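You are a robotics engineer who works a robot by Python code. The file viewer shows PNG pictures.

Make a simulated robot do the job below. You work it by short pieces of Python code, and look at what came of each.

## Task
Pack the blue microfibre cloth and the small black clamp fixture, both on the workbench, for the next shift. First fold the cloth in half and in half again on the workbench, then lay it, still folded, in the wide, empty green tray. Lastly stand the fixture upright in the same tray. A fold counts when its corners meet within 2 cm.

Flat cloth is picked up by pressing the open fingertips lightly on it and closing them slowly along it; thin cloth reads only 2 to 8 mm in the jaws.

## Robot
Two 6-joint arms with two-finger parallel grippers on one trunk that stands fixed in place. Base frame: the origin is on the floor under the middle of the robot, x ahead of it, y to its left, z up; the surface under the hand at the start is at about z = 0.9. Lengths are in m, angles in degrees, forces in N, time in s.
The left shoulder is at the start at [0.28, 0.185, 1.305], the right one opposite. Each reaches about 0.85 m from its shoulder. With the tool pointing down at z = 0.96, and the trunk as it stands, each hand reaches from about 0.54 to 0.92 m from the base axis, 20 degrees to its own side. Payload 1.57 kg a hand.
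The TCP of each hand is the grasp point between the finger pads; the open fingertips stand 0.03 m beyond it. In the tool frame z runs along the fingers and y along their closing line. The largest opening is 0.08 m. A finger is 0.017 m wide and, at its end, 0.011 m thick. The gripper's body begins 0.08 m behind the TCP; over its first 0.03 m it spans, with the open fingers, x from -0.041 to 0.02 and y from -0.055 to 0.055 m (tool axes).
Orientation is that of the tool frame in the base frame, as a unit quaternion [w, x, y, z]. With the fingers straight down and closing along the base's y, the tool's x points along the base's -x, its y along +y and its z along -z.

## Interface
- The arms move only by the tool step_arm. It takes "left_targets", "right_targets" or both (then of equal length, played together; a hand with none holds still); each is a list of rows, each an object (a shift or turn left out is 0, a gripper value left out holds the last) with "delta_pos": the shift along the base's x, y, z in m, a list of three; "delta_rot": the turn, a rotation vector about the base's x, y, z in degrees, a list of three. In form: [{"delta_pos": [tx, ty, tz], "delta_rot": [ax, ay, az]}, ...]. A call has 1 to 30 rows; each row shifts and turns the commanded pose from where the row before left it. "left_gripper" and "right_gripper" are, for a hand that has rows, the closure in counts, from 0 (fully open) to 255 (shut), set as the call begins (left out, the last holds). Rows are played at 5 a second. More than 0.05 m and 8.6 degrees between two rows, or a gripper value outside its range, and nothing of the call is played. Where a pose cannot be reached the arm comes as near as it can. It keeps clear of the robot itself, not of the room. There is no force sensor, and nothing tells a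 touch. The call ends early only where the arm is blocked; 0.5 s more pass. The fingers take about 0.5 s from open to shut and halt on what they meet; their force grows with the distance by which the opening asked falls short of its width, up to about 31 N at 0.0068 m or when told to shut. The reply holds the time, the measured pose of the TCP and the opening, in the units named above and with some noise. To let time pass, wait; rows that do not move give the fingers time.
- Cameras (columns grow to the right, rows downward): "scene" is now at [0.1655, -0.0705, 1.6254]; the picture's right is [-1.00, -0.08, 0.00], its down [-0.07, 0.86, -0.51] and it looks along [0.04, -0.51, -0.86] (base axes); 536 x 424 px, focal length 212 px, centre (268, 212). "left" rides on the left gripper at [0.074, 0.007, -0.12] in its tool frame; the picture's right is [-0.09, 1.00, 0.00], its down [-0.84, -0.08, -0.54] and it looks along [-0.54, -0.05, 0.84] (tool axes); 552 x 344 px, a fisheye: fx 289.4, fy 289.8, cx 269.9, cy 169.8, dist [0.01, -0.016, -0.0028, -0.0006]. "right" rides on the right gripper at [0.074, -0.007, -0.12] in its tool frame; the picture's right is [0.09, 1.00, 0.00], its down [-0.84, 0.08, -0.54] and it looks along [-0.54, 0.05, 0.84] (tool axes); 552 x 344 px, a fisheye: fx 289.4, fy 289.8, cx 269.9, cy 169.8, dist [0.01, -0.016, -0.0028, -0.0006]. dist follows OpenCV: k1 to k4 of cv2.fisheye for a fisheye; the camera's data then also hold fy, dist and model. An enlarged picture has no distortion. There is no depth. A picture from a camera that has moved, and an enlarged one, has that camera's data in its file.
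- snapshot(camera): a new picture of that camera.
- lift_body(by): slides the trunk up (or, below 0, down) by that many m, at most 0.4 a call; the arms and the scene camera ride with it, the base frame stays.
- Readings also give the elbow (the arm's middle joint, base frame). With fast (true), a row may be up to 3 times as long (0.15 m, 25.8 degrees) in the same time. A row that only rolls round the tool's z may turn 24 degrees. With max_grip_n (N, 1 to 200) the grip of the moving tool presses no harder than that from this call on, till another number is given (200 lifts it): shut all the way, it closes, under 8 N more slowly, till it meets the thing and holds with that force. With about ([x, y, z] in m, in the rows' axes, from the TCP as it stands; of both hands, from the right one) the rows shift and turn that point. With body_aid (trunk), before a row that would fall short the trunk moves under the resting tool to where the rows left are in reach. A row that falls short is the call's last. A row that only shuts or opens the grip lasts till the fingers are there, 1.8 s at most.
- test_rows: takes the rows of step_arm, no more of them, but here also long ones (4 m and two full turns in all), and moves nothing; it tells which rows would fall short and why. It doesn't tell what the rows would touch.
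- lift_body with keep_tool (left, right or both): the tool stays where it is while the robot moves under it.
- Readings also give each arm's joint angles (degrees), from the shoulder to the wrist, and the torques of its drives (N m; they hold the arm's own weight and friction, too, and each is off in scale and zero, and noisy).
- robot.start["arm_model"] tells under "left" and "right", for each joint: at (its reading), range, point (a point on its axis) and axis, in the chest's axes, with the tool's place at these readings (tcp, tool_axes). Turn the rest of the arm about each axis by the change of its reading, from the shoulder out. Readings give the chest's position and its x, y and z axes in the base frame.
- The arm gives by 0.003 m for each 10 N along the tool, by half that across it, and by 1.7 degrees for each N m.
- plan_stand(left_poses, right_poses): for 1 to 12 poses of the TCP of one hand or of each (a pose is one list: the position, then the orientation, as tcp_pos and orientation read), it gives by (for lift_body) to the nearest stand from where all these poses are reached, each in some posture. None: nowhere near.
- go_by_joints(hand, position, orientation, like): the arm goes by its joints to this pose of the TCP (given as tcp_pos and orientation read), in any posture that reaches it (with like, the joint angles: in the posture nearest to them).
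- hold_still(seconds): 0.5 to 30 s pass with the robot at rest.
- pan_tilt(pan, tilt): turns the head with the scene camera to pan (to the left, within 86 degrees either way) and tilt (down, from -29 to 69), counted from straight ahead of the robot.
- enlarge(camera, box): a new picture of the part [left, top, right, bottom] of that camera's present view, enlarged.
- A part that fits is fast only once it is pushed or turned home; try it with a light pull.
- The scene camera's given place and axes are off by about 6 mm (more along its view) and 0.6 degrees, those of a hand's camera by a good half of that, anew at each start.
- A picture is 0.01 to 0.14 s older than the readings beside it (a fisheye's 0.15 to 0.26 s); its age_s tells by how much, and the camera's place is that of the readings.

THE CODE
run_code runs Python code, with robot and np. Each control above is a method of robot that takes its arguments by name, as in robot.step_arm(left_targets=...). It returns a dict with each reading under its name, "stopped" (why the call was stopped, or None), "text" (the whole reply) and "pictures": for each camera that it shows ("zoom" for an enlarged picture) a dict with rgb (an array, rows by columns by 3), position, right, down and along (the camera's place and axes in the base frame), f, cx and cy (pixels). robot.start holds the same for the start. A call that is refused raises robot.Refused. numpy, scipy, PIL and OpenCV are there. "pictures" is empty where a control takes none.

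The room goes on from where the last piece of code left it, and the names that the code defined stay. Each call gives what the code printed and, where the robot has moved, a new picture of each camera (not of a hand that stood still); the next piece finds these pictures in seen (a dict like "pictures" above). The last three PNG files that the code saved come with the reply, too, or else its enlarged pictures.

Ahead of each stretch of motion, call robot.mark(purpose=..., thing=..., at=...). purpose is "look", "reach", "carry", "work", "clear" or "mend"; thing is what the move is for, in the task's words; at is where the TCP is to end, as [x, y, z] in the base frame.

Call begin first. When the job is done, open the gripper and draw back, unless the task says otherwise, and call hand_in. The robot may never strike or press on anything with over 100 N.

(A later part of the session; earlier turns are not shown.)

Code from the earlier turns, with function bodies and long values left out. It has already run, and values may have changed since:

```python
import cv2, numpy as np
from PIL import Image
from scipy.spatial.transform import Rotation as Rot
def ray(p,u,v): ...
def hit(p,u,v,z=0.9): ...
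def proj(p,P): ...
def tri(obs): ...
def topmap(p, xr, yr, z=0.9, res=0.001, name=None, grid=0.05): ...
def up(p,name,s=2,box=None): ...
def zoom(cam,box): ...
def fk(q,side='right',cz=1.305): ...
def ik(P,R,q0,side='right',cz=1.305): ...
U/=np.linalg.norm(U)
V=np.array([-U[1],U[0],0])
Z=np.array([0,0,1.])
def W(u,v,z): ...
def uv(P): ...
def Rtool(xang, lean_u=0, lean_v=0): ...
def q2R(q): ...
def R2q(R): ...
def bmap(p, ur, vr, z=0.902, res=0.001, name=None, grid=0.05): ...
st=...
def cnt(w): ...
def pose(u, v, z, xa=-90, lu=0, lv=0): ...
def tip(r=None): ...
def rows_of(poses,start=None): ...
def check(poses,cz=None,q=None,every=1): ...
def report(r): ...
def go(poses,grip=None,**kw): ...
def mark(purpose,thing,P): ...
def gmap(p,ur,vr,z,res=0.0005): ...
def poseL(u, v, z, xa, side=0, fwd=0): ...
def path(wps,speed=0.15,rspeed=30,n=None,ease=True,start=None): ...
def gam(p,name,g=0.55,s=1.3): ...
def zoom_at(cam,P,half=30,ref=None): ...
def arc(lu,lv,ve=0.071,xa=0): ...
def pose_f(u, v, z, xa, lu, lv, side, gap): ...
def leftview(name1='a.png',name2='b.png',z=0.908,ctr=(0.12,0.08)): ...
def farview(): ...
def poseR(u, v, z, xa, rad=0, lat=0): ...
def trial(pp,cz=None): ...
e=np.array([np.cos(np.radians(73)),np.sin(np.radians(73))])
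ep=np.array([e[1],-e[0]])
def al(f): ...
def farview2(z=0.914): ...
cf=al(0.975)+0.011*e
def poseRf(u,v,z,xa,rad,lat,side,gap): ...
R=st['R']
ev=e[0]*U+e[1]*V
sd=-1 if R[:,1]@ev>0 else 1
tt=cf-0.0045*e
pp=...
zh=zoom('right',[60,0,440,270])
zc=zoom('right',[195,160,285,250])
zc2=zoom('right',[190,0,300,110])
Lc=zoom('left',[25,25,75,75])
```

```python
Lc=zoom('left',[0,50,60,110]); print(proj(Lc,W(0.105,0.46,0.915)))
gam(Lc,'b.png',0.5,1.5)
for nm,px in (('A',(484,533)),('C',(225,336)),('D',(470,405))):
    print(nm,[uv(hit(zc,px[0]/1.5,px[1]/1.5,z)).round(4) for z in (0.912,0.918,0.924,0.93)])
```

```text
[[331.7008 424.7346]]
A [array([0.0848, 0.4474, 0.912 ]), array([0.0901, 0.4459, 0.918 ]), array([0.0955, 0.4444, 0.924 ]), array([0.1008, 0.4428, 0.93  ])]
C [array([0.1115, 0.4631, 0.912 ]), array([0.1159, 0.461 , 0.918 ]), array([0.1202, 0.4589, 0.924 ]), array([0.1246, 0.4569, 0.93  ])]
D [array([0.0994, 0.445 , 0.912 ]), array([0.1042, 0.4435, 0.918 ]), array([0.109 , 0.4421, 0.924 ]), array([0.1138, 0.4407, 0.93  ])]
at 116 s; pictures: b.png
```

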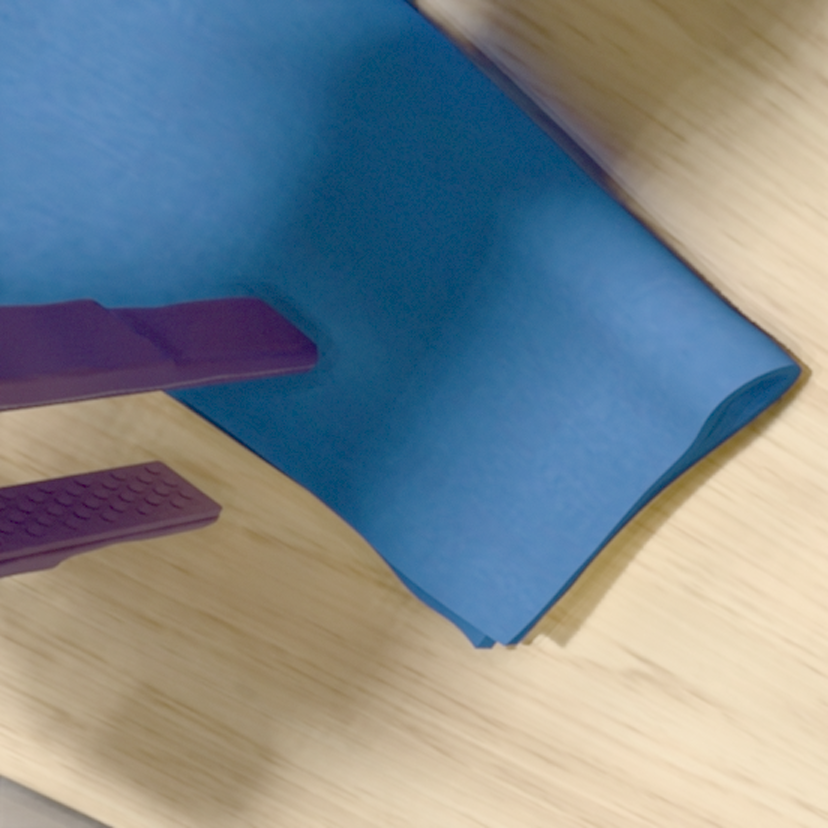

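```python
ze=zoom('right',[170,60,340,230])
a=bmap(ze,(0.07,0.22),(0.37,0.49),z=0.921,res=0.0002,grid=0.01)
b=bmap(Lc,(0.07,0.22),(0.37,0.49),z=0.921,res=0.0002,grid=0.01)
Image.fromarray(np.hstack([a,b])).save('a.png')
gam(ze,'b.png',0.45,1.5)
```

```text
at 116 s; pictures: a.png, b.png
```

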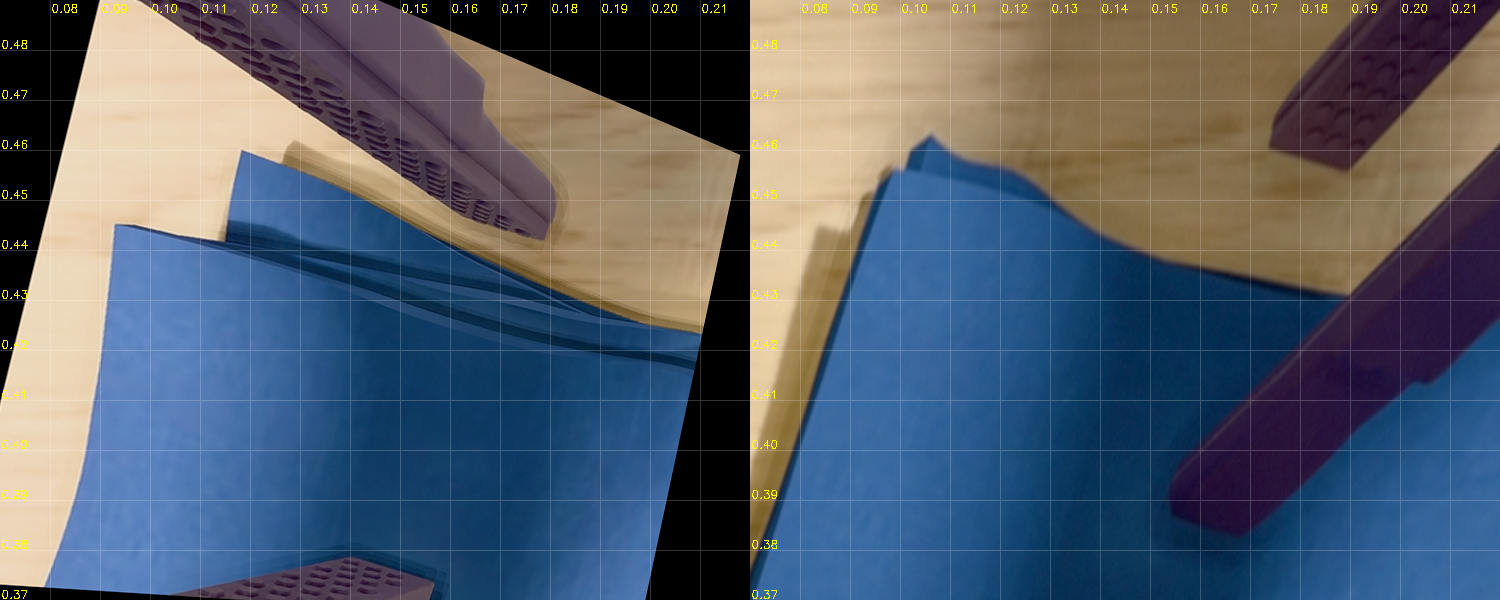

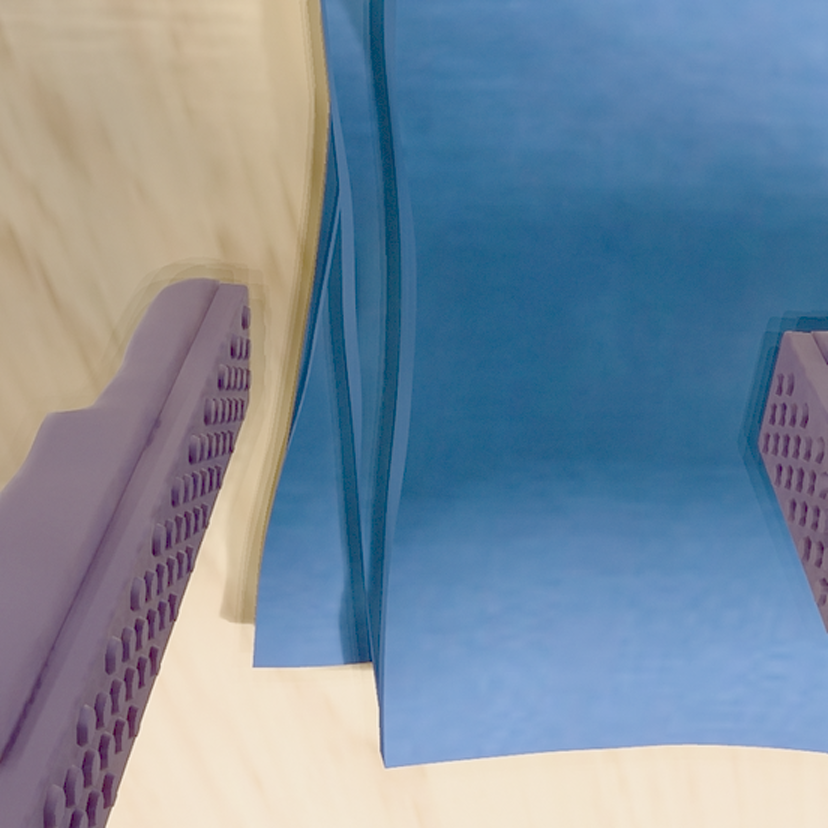

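```python
Rr=robot.snapshot(camera='right')['pictures']['right']; gam(Rr,'a.png',0.55,1.8)
L=farview2(0.918)
```

```text
at 116 s; pictures: a.png, b.png, c.png
```

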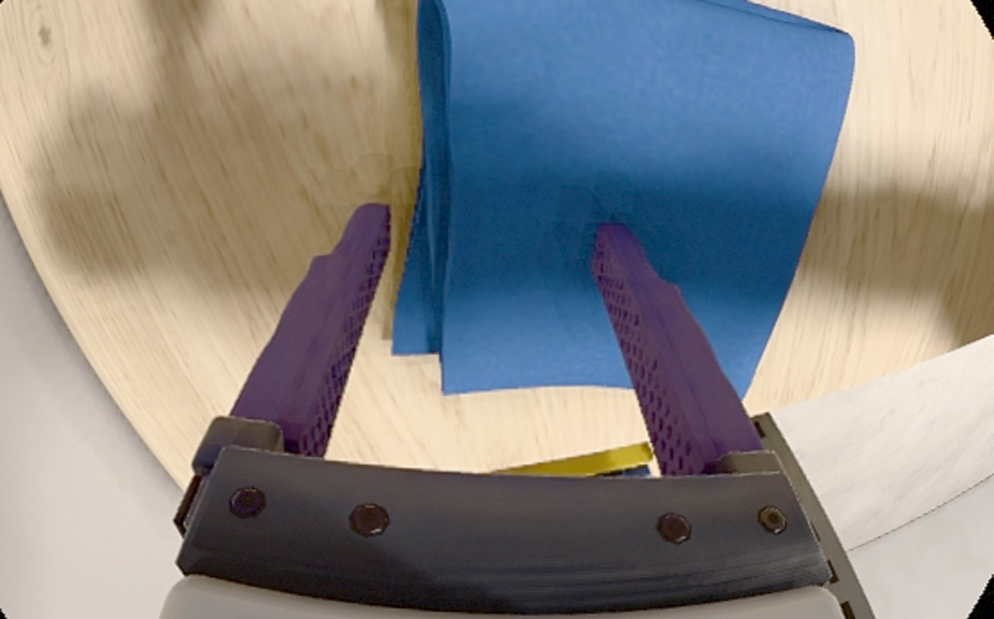

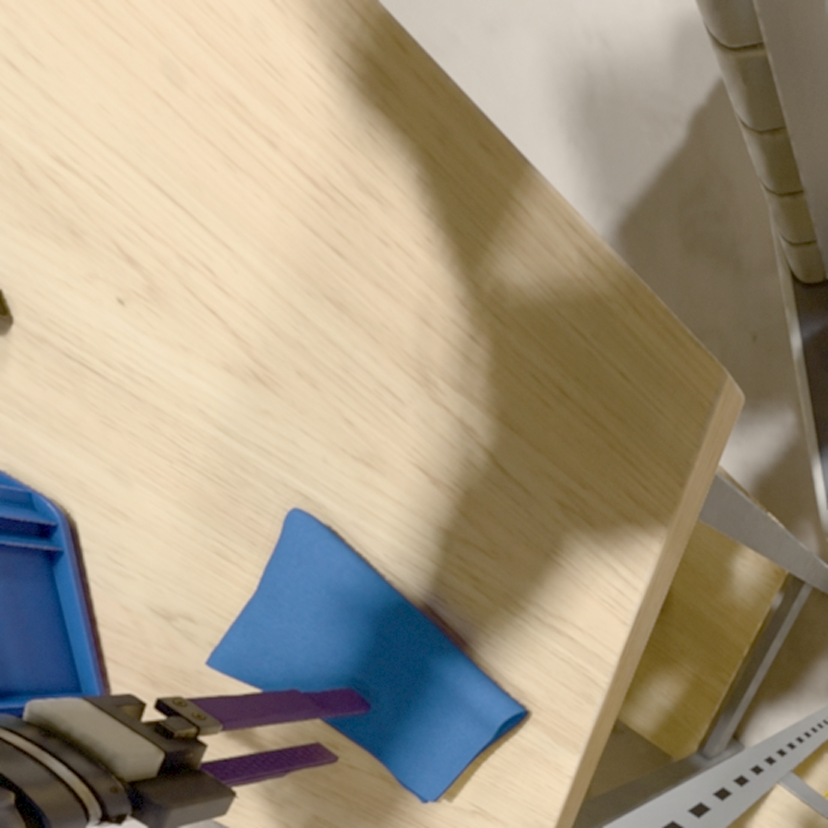

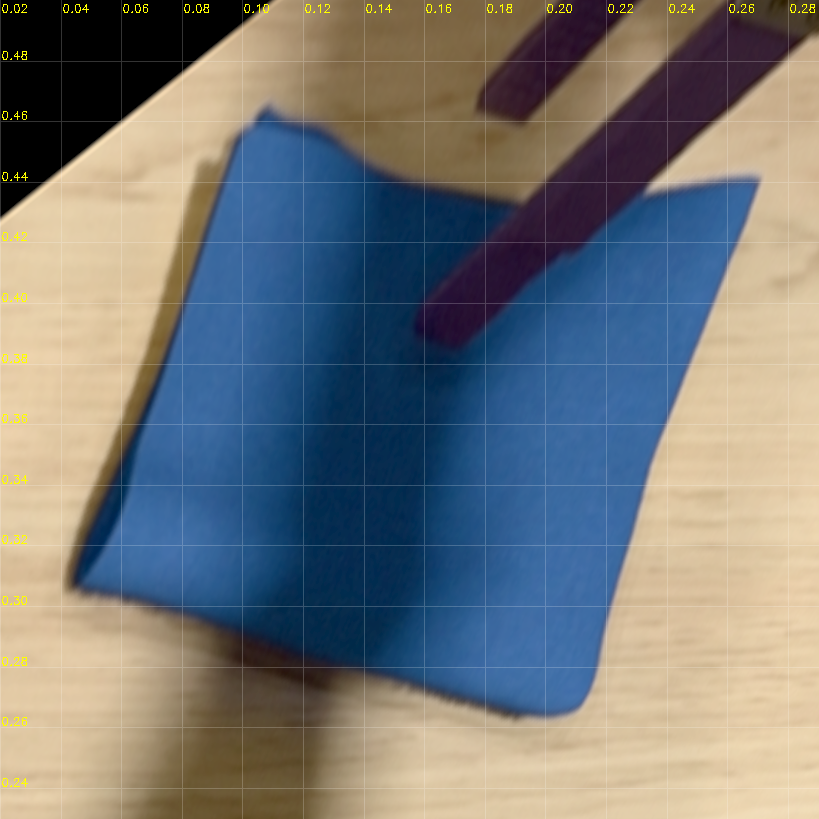

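```python
Zr=zoom('right',[195,130,315,240]); gam(Zr,'a.png',0.5,1.8)
Zr2=zoom('right',[190,0,330,140]); gam(Zr2,'b.png',0.5,1.8)
bmap(Rr,(0.06,0.27),(0.35,0.50),z=0.920,res=0.00025,name='c.png',grid=0.01)
print(uv(np.array(Rr['position'])))
```

```text
[0.2356 0.404  1.0821]
at 116 s; pictures: a.png, b.png, c.png
```

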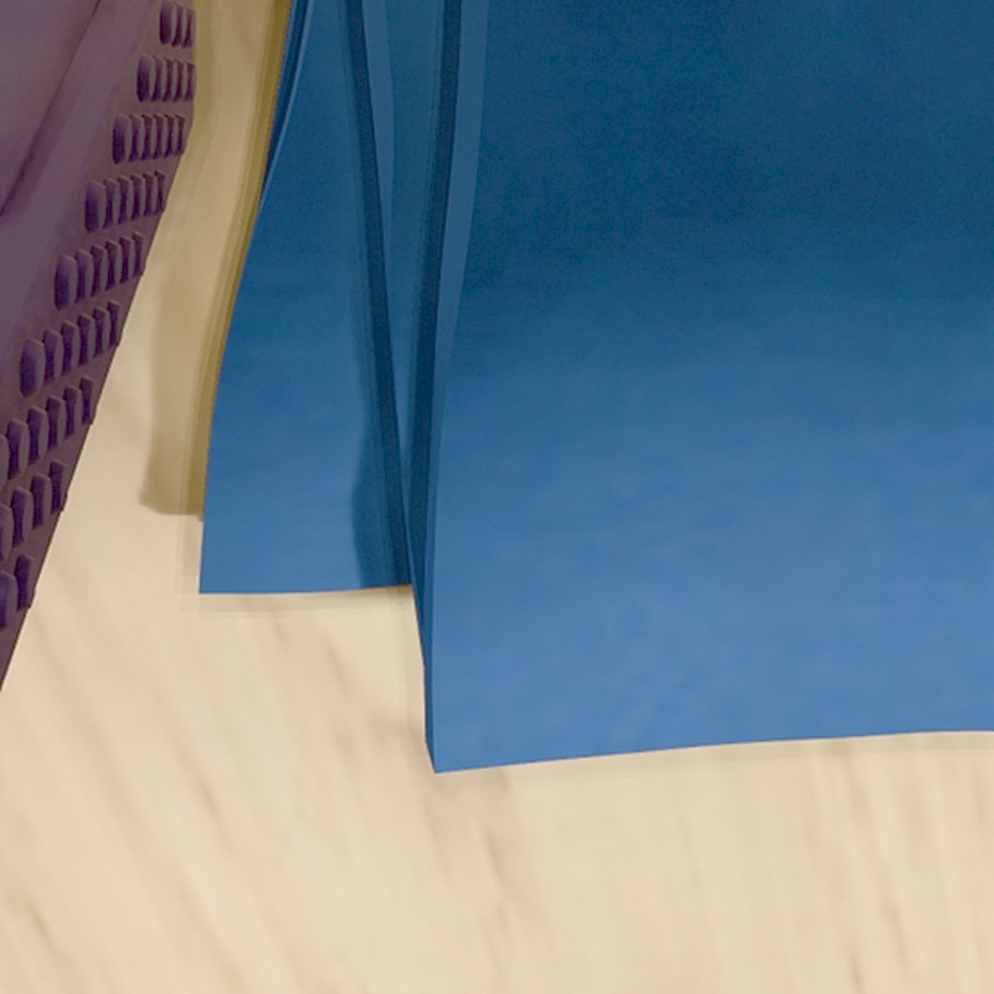

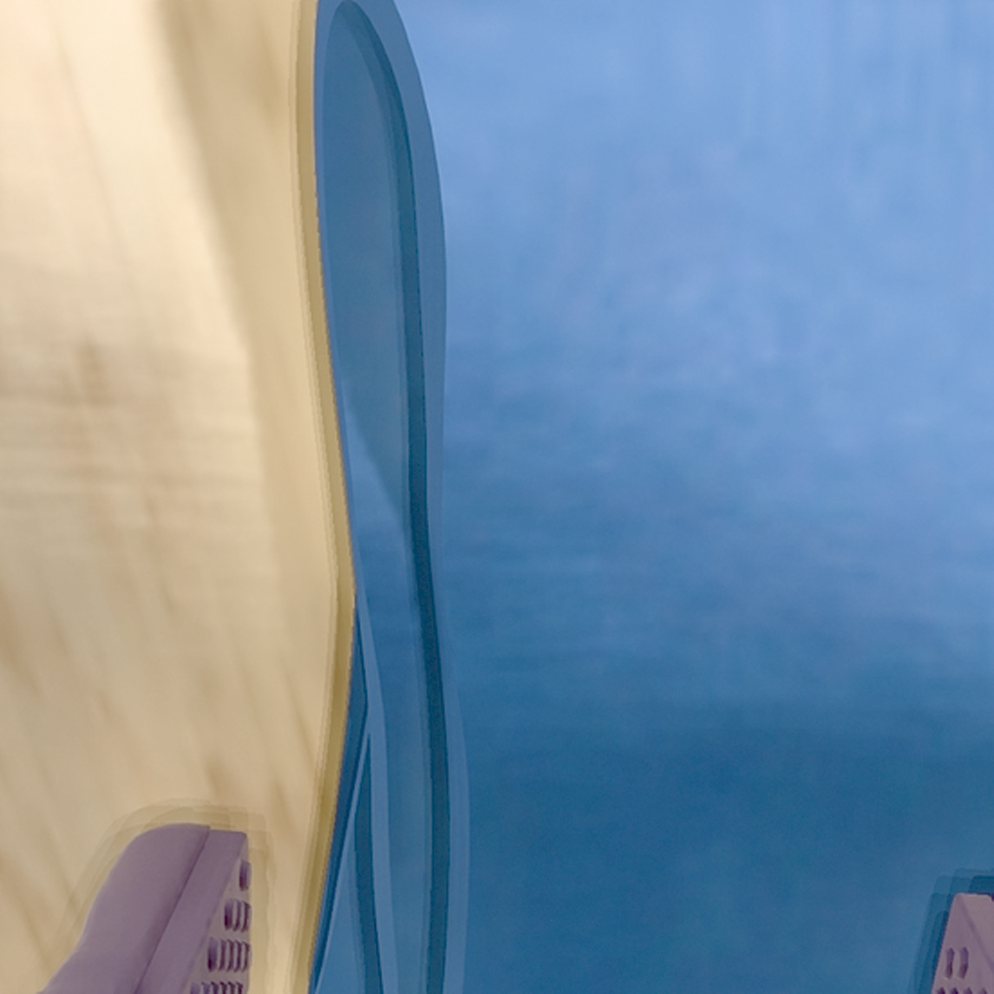

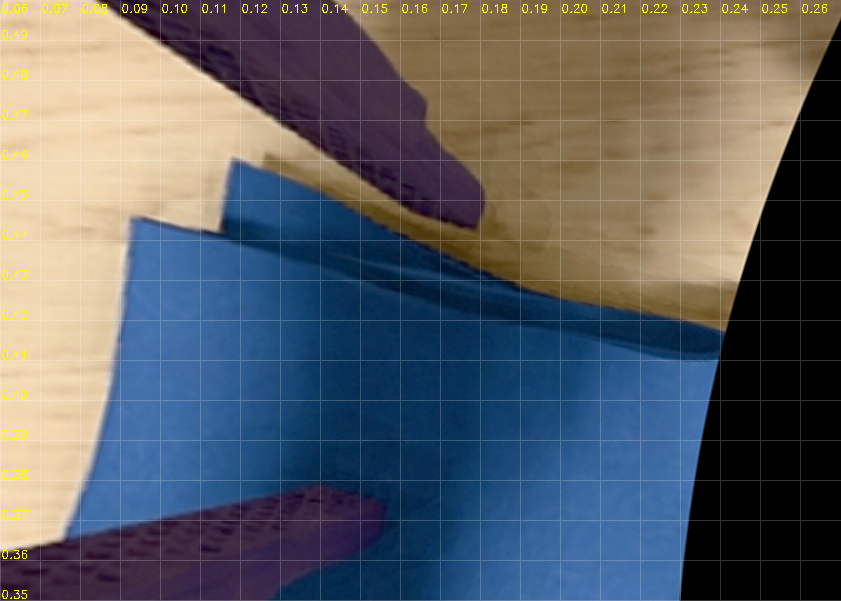

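```python
print(e,ep)
E=np.array([0.137,0.4378]); gap=0.046
c=E+0.004*e-gap/2*e
p1=poseR(0.153,0.415,0.941,-17,3); p2=poseR(c[0],c[1],0.938,-17,4); p3=poseR(c[0],c[1],0.9158,-17,4)
pp=path([p1,p2,p3],speed=0.06)
check(pp,every=3)
mark('mend','blue microfibre cloth',p3[0])
r=go(pp,grip=cnt(gap))
Rr=robot.snapshot(camera='right')['pictures']['right']; gam(Rr,'a.png',0.55,1.8)
Zr=zoom('right',[195,90,345,240]); gam(Zr,'b.png',0.5,1.8)
bmap(Rr,(0.06,0.22),(0.35,0.50),z=0.917,res=0.0002,name='c.png',grid=0.01)
```

```text
[0.2924 0.9563] [ 0.9563 -0.2924]
0 tip [0.158 0.414 0.937] q [ 59.  66.   0.  78.   0.  38. -88.] err 0.0 0.0 elb [0.11 0.23 1.41]
3 tip [0.131 0.42  0.935] q [ 56.  67.   0.  76.   0.  41. -85.] err 0.0 0.0 elb [0.09 0.24 1.4 ]
5 tip [0.131 0.42  0.916] q [ 56.  70.   0.  74.   0.  40. -85.] err 0.0 0.0 elb [0.09 0.24 1.39]
t 117.9 stop None tip [0.1309 0.4193 0.9189] err [0.0002 0.0008 0.0031] rot 0.38 open 0.0459 q [55.7, 69.3, 0.0, 74.8, -0.2, 39.7, -84.7] tq [0.09, -16.29, -0.79, -3.68, 0.07, -0.1, -0.05] cz 1.305
at 118 s; pictures: scene, right, a.png, b.png, c.png
```

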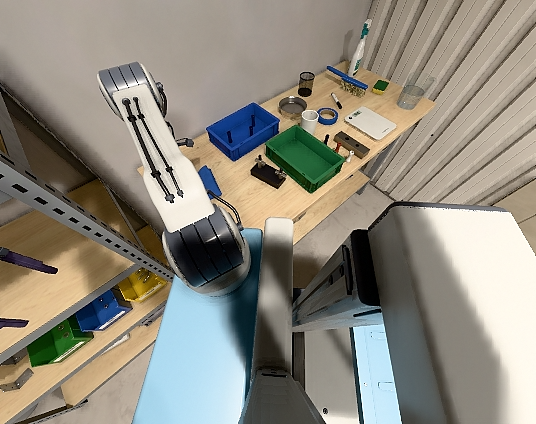

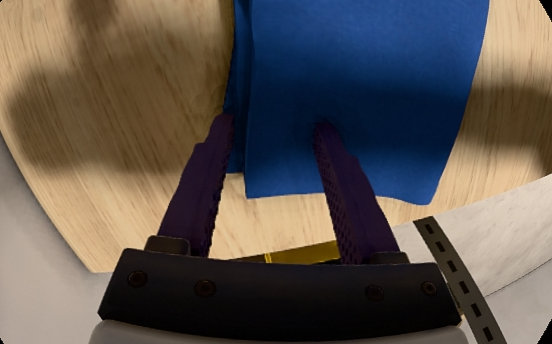

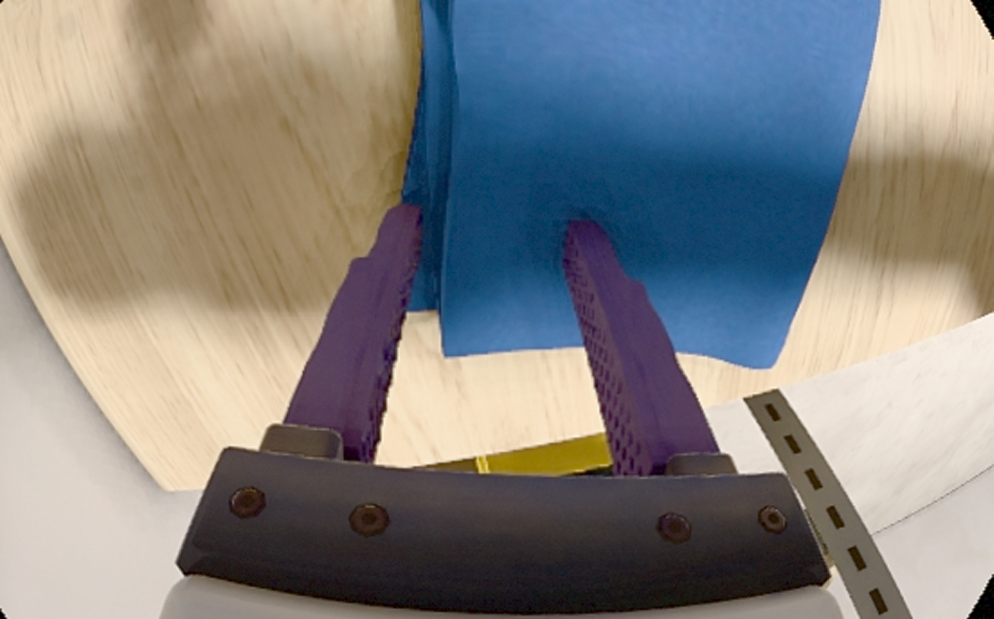

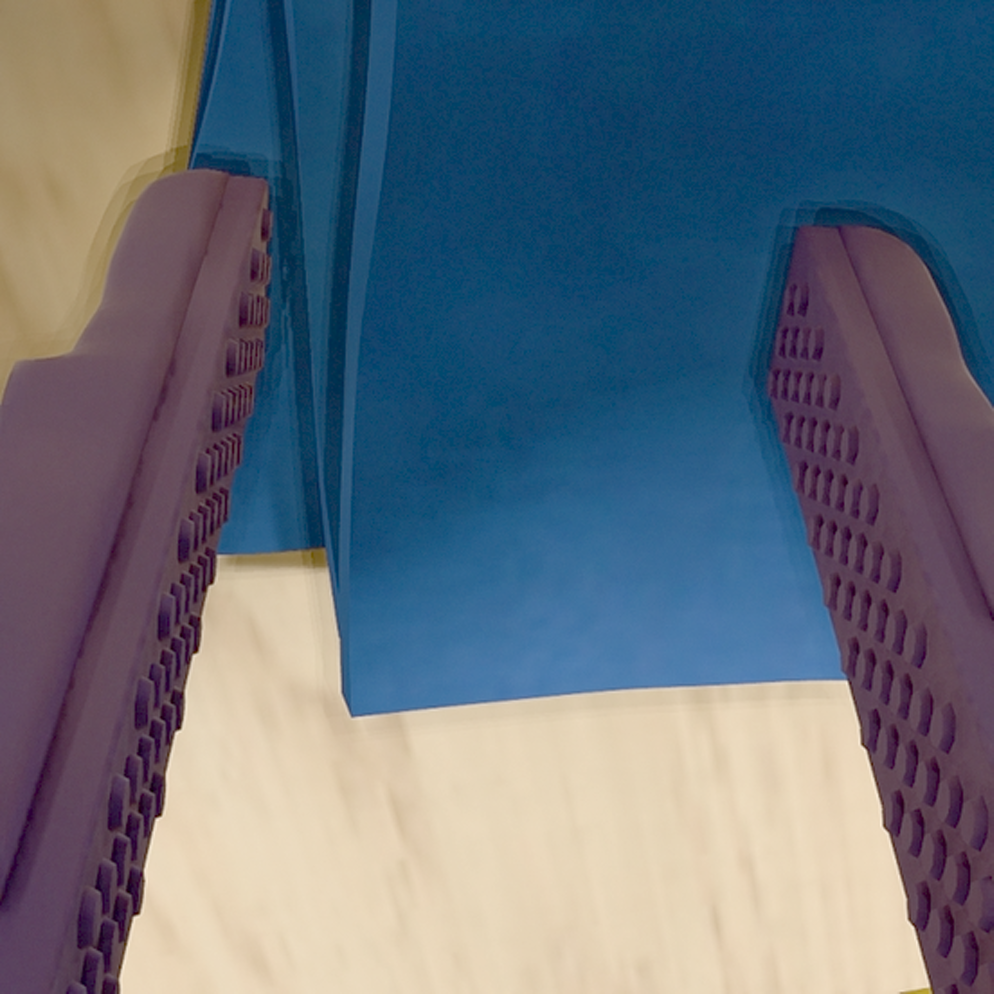

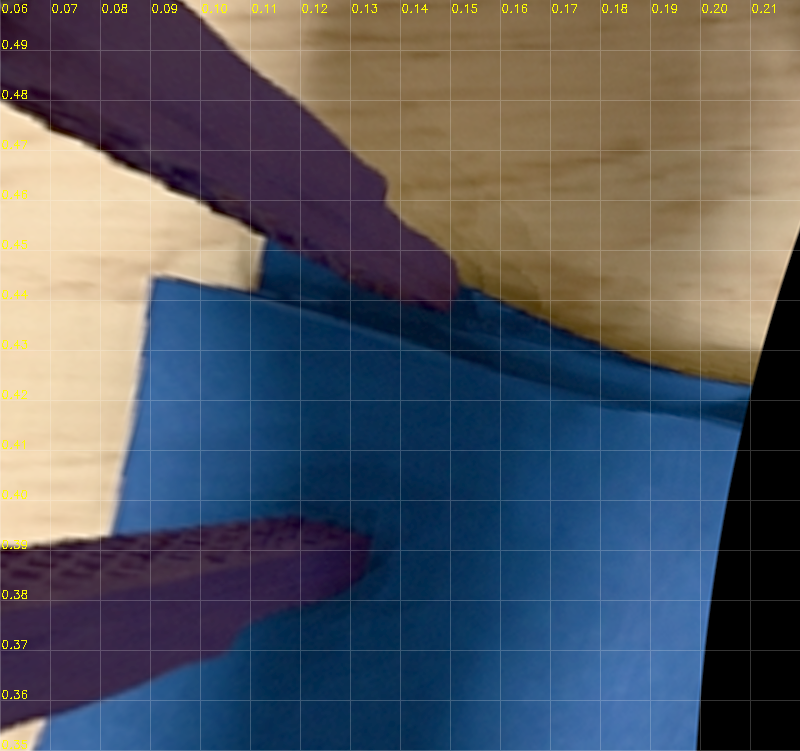

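```python
P0,R0=st['P'].copy(),st['R'].copy()
yv=R0[:,1]; print('tool y in bench',yv@U,yv@V,yv[2])
sg=-np.sign((yv@U)*e[0]+(yv@V)*e[1])   # toward the inner finger
def sh(g,dz=0): return (P0+sg*yv*(0.046-g)/2+dz*Z,R0)
mark('mend','blue microfibre cloth',sh(0.010,-0.001)[0])
r=go([sh(0.036,-0.001),sh(0.028,-0.001),sh(0.028,-0.001)],grip=cnt(0.028),max_grip_n=25)
Rr=robot.snapshot(camera='right')['pictures']['right']; gam(Rr,'a.png',0.55,1.8)
Zr=zoom('right',[195,70,345,220]); gam(Zr,'b.png',0.5,1.8)
L=zoom('left',[20,50,90,120]); gam(L,'c.png',0.55,1.5)
```

```text
tool y in bench -0.2918763117771767 -0.9539300170640305 0.06946755478330158
t 118.7 stop None tip [0.1287 0.4121 0.9176] err [ 0.0007 -0.0005  0.0021] rot 0.36 open 0.0274 q [55.6, 68.3, 0.0, 77.8, -0.2, 37.7, -84.6] tq [-0.22, -16.79, -0.3, -2.77, 0.07, 0.01, -0.05] cz 1.305
at 119 s; pictures: scene, right, a.png, b.png, c.png
```

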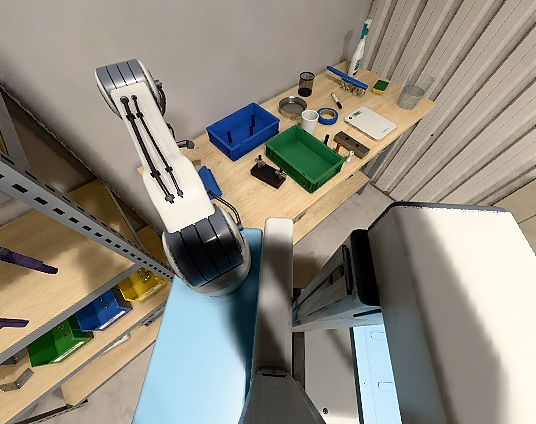

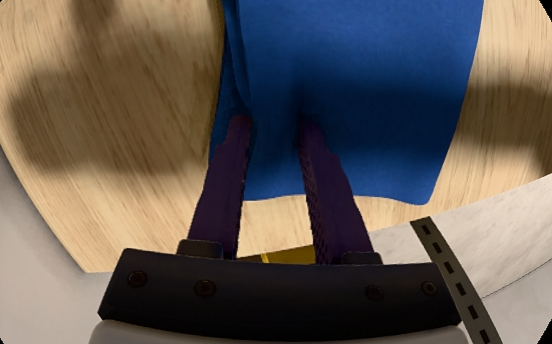

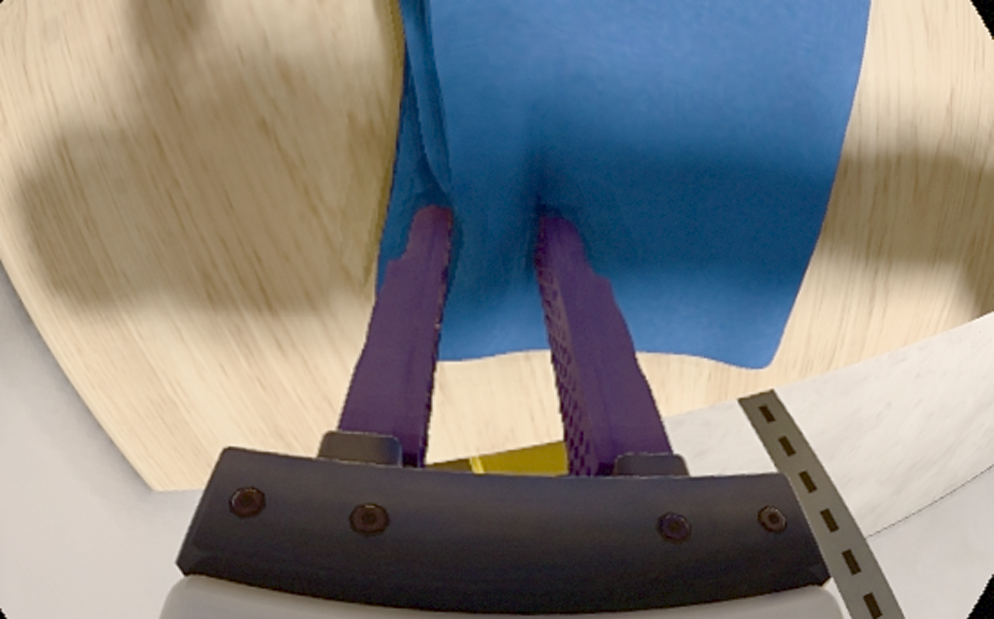

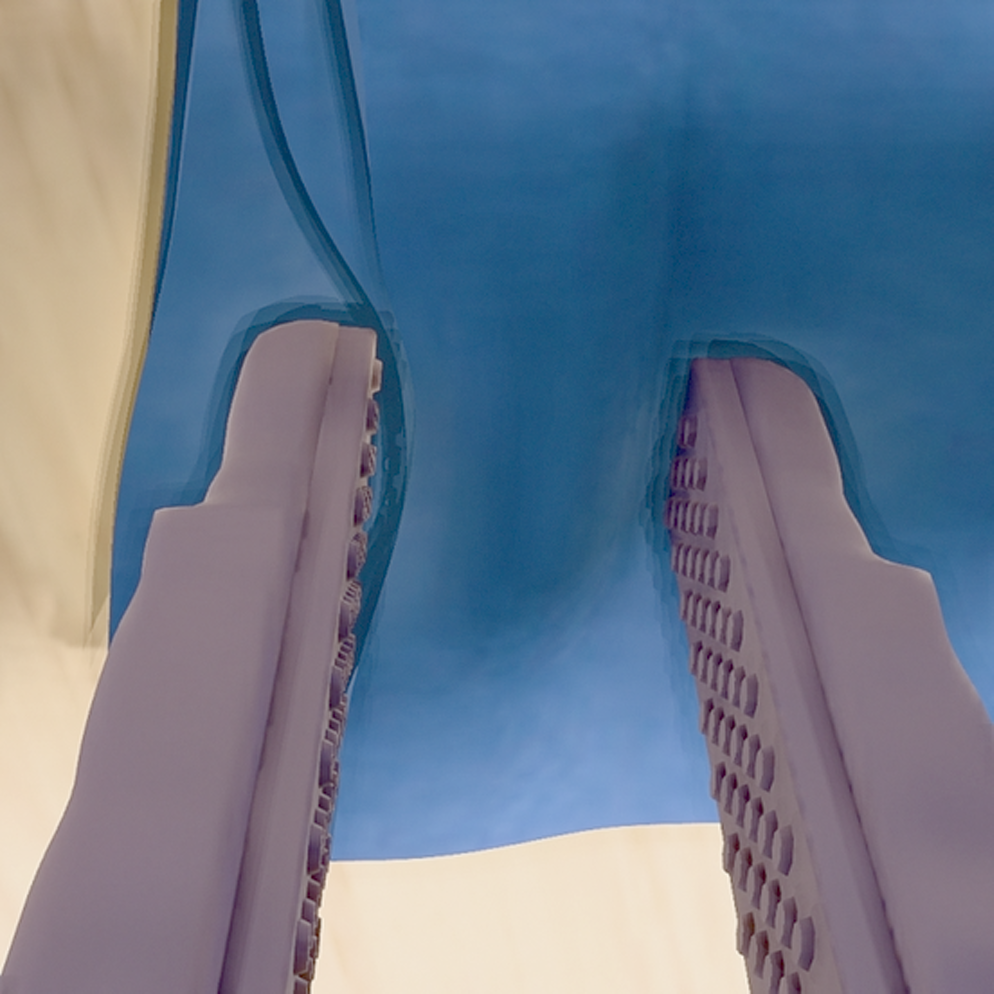

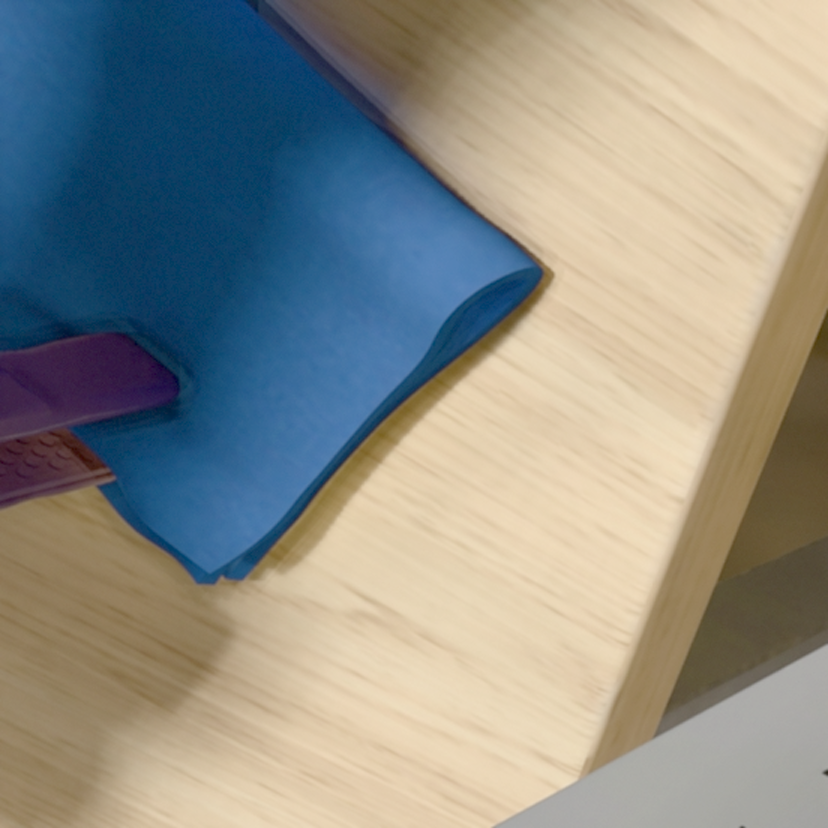

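```python
r=go([sh(0.018,-0.0005),sh(0.011,0.0),sh(0.011,0.0),sh(0.011,0.0)],grip=255,max_grip_n=25)
Zr=zoom('right',[195,70,345,220]); gam(Zr,'a.png',0.5,1.8)
Pg=st['P'].copy()
def off(de=0,dp=0,dz=0,yaw=0,tilt=0):
    d=de*e+dp*ep
    R=Rot.from_rotvec(np.radians(yaw)*Z).as_matrix()@Rot.from_rotvec(np.radians(tilt)*np.cross(Z,e[0]*U+e[1]*V)).as_matrix()@R0
    tip=Pg+0.03*R0[:,2]+d[0]*U+d[1]*V+dz*Z
    return tip-0.03*R[:,2],R
if r['right_opening']>0.004:
    r=go(path([off(0.001,0.002,0.02)],speed=0.04))
Rr=robot.snapshot(camera='right')['pictures']['right']
Zr=zoom('right',[175,40,375,240]); gam(Zr,'b.png',0.5,1.8)
L=zoom('left',[10,45,90,125]); gam(L,'c.png',0.55,1.5)
```

```text
t 119.7 stop None tip [0.1264 0.4033 0.9191] err [ 0.0002 -0.0003  0.0021] rot 0.16 open 0.0061 q [55.6, 67.1, 0.0, 80.4, 0.0, 36.5, -84.7] tq [-0.42, -16.11, -0.59, -3.02, -0.04, -0.1, -0.03] cz 1.305
t 121.0 stop None tip [0.1296 0.4042 0.9385] err [-0.0001 -0.0013  0.0015] rot 0.16 open 0.0061 q [55.8, 64.4, 0.0, 81.6, 0.0, 38.0, -84.9] tq [0.24, -16.66, -0.62, -3.09, 0.06, -0.08, -0.04] cz 1.305
at 121 s; pictures: scene, right, a.png, b.png, c.png
```

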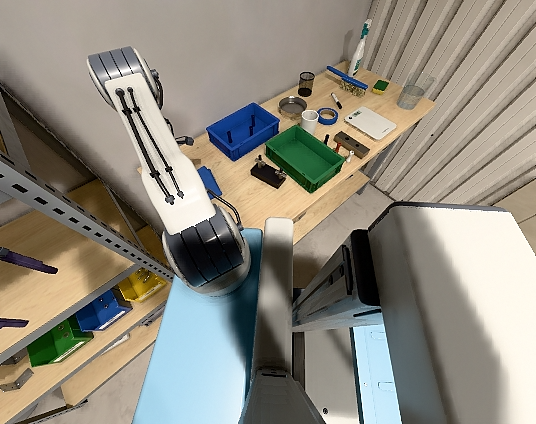

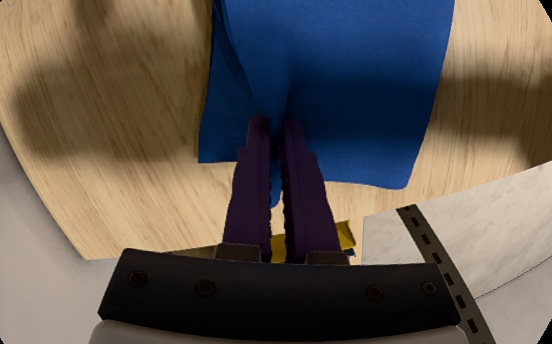

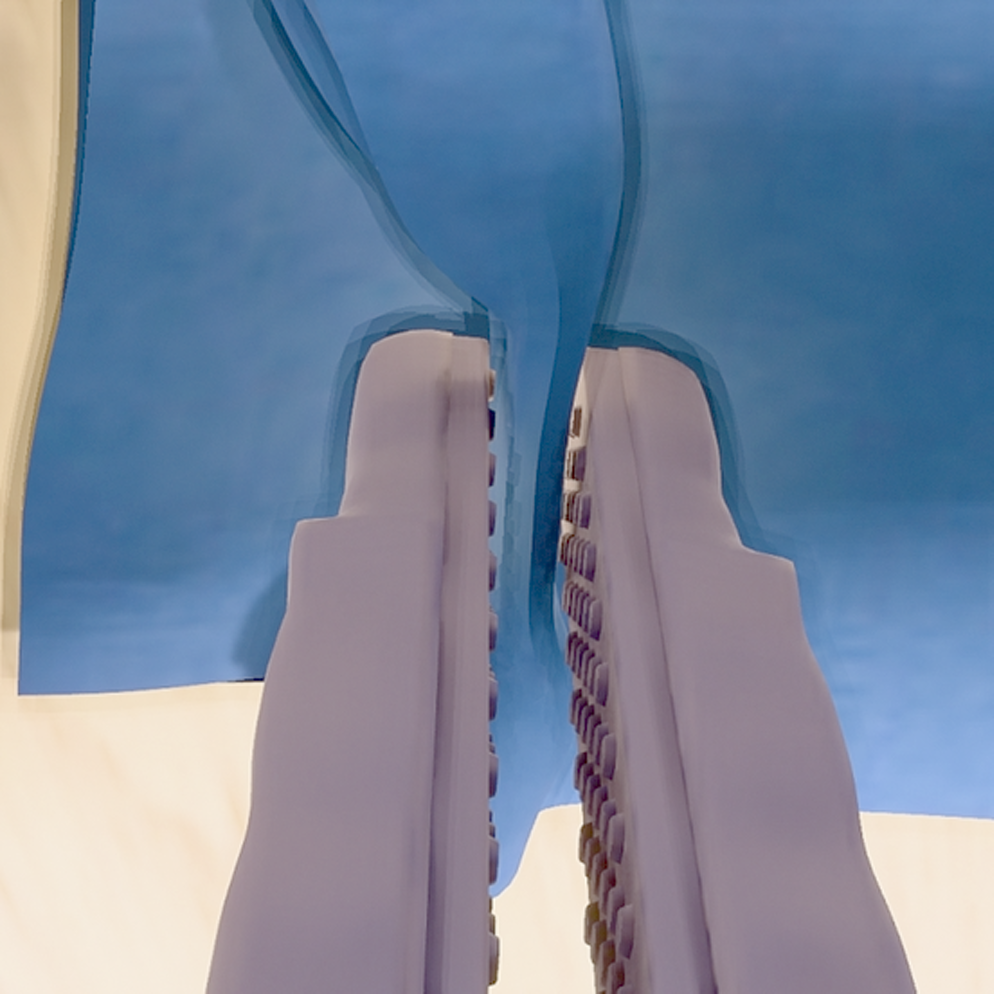

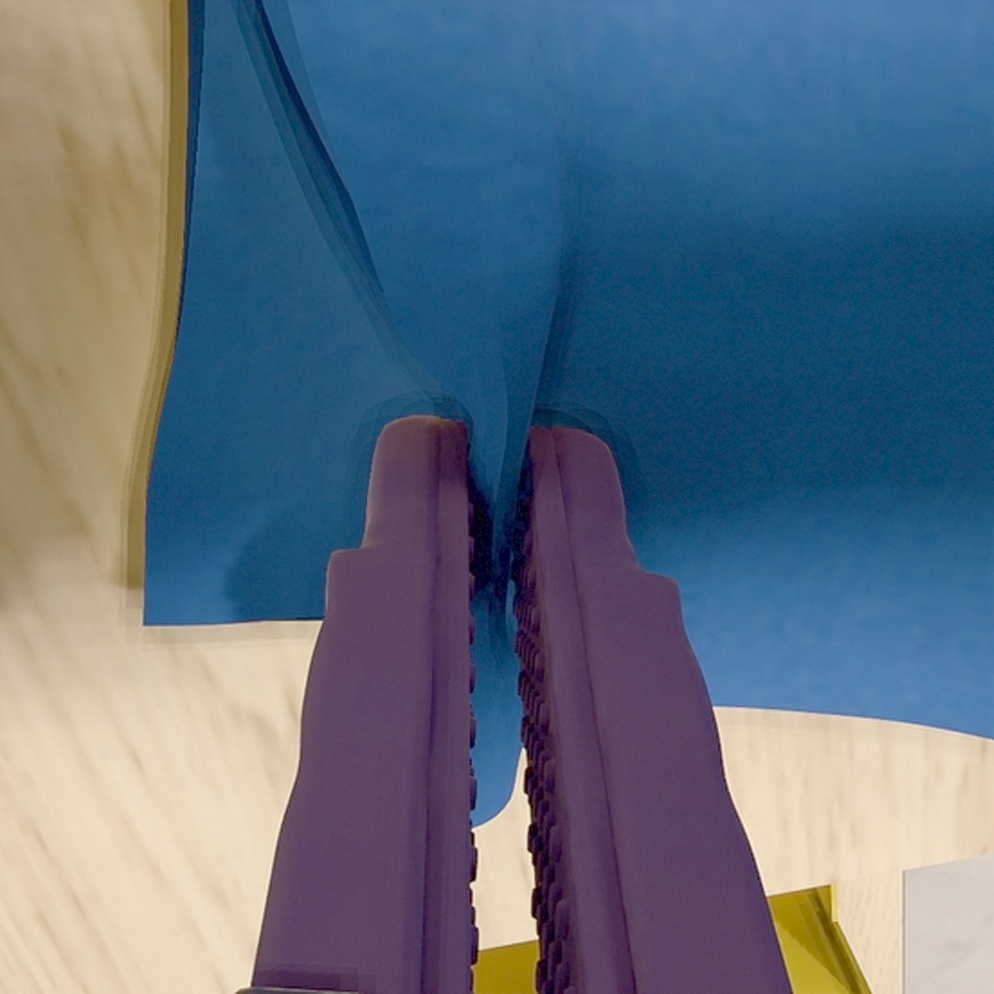

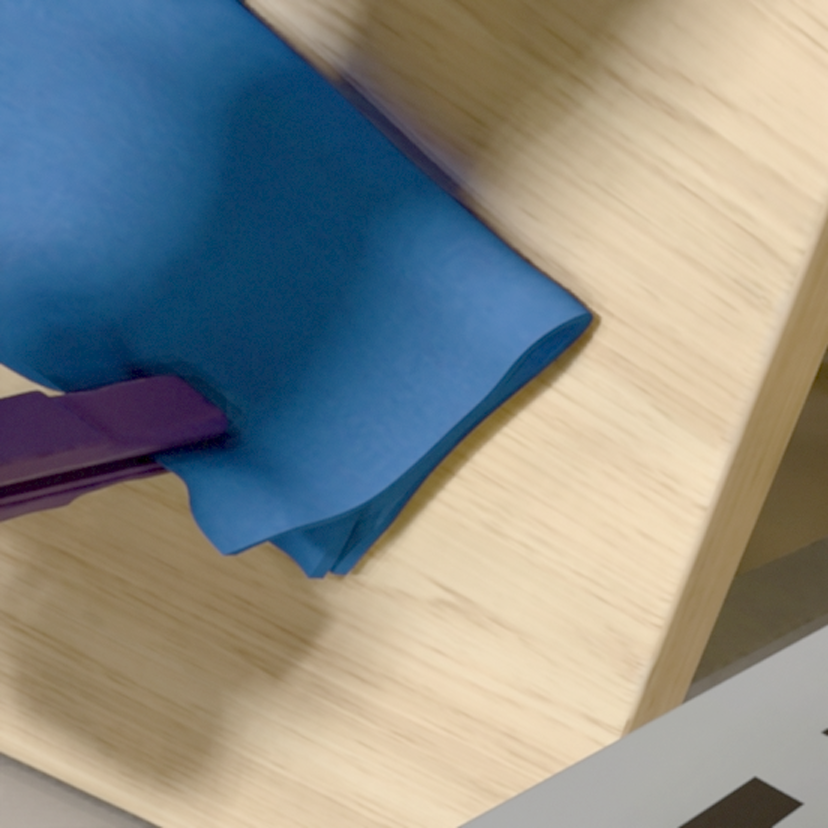

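```python
def zpx(x,y,s=1.8): return x/s,y/s
print('C',uv(hit(Zr,*zpx(144,626),z=0.915)))
bmap(Rr,(0.02,0.26),(0.27,0.50),z=0.915,res=0.0003,name='a.png',grid=0.02)
L2=zoom('left',[25,85,55,115]); gam(L2,'b.png',0.55,1.6)
L=zoom('left',[0,0,110,110]); bmap(L,(0.02,0.29),(0.23,0.50),z=0.914,res=0.00033,name='c.png',grid=0.02)
```

```text
C [0.1083 0.4583 0.915 ]
at 121 s; pictures: a.png, b.png, c.png
```

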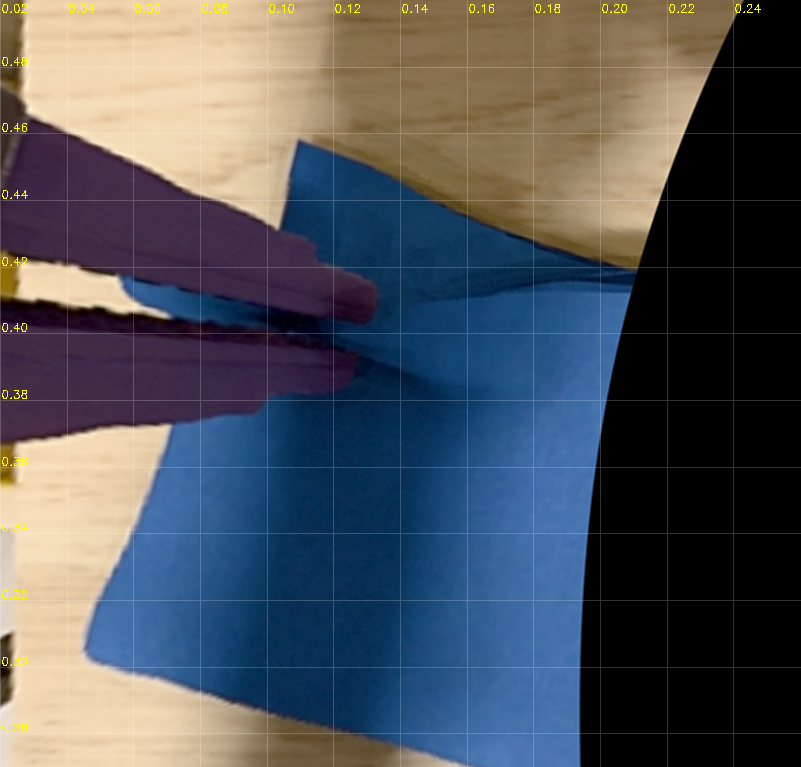

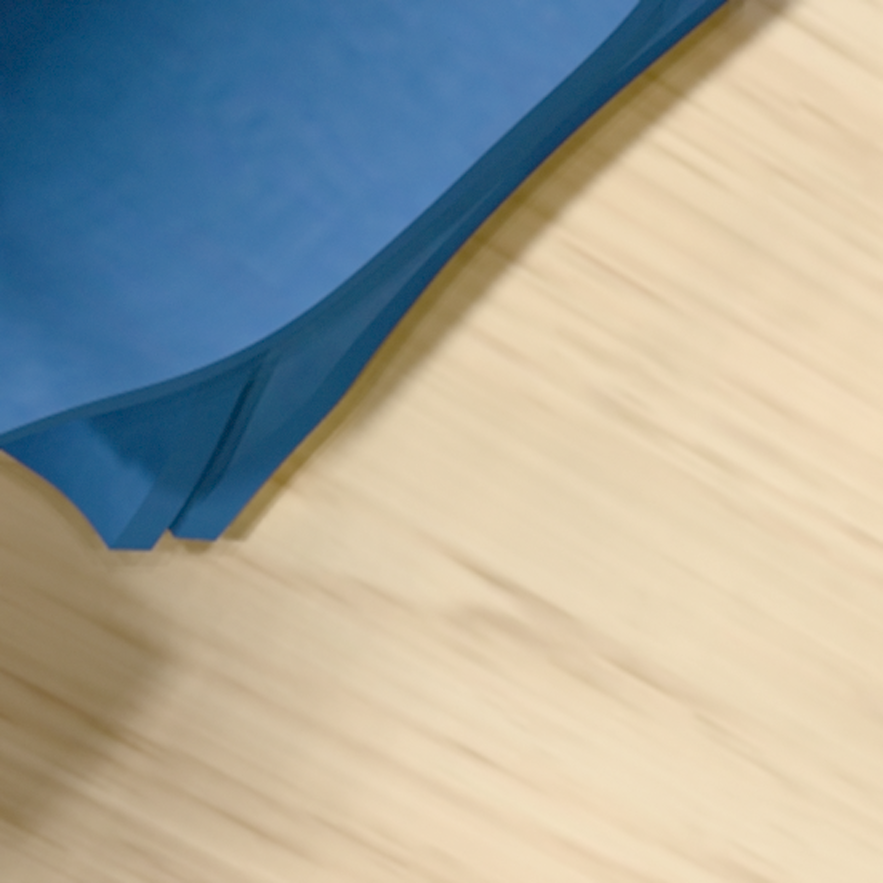

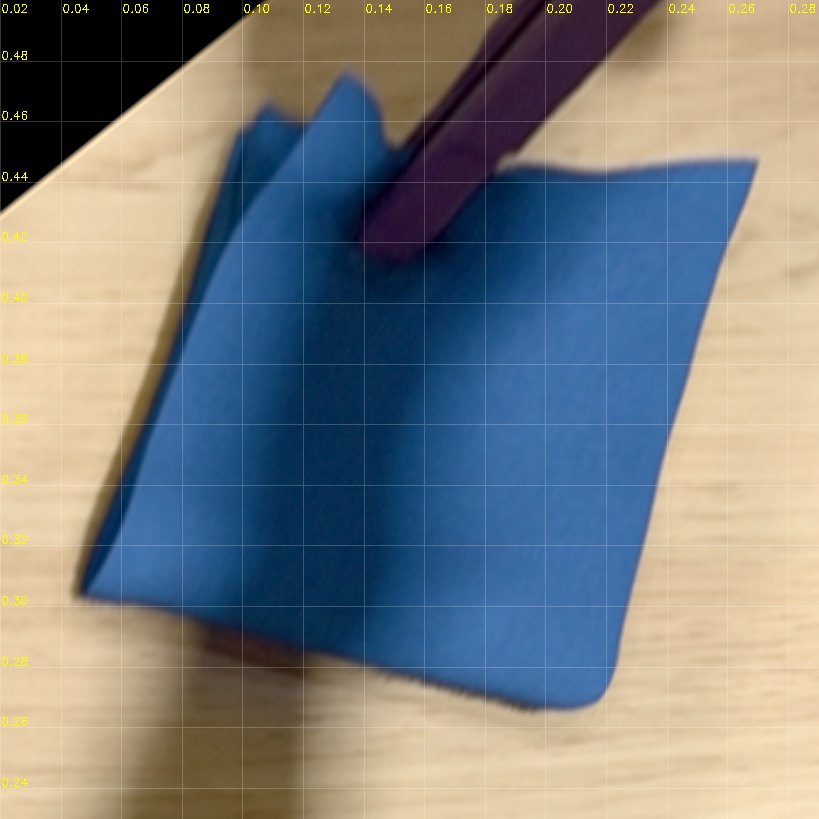

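```python
mark('mend','blue microfibre cloth',off(0.019,0.006,0.003,-3)[0])
r=go(path([off(0.010,0.005,0.026,-2),off(0.017,0.006,0.016,-3)],speed=0.03))
Rr=robot.snapshot(camera='right')['pictures']['right']
Zr=zoom('right',[175,40,375,240]); gam(Zr,'b.png',0.5,1.8)
bmap(Rr,(0.02,0.26),(0.27,0.50),z=0.915,res=0.0003,name='a.png',grid=0.02)
L=zoom('left',[0,0,110,110]); bmap(L,(0.02,0.29),(0.23,0.50),z=0.914,res=0.00033,name='c.png',grid=0.02)
```

```text
t 122.4 stop None tip [0.1375 0.4179 0.9343] err [ 0.0001 -0.0008  0.0013] rot 0.25 open 0.0061 q [56.5, 67.0, 0.0, 76.0, 0.2, 41.2, -82.7] tq [0.05, -16.28, -0.48, -3.94, 0.18, -0.03, 0.01] cz 1.305
at 122 s; pictures: scene, right, b.png, a.png, c.png
```

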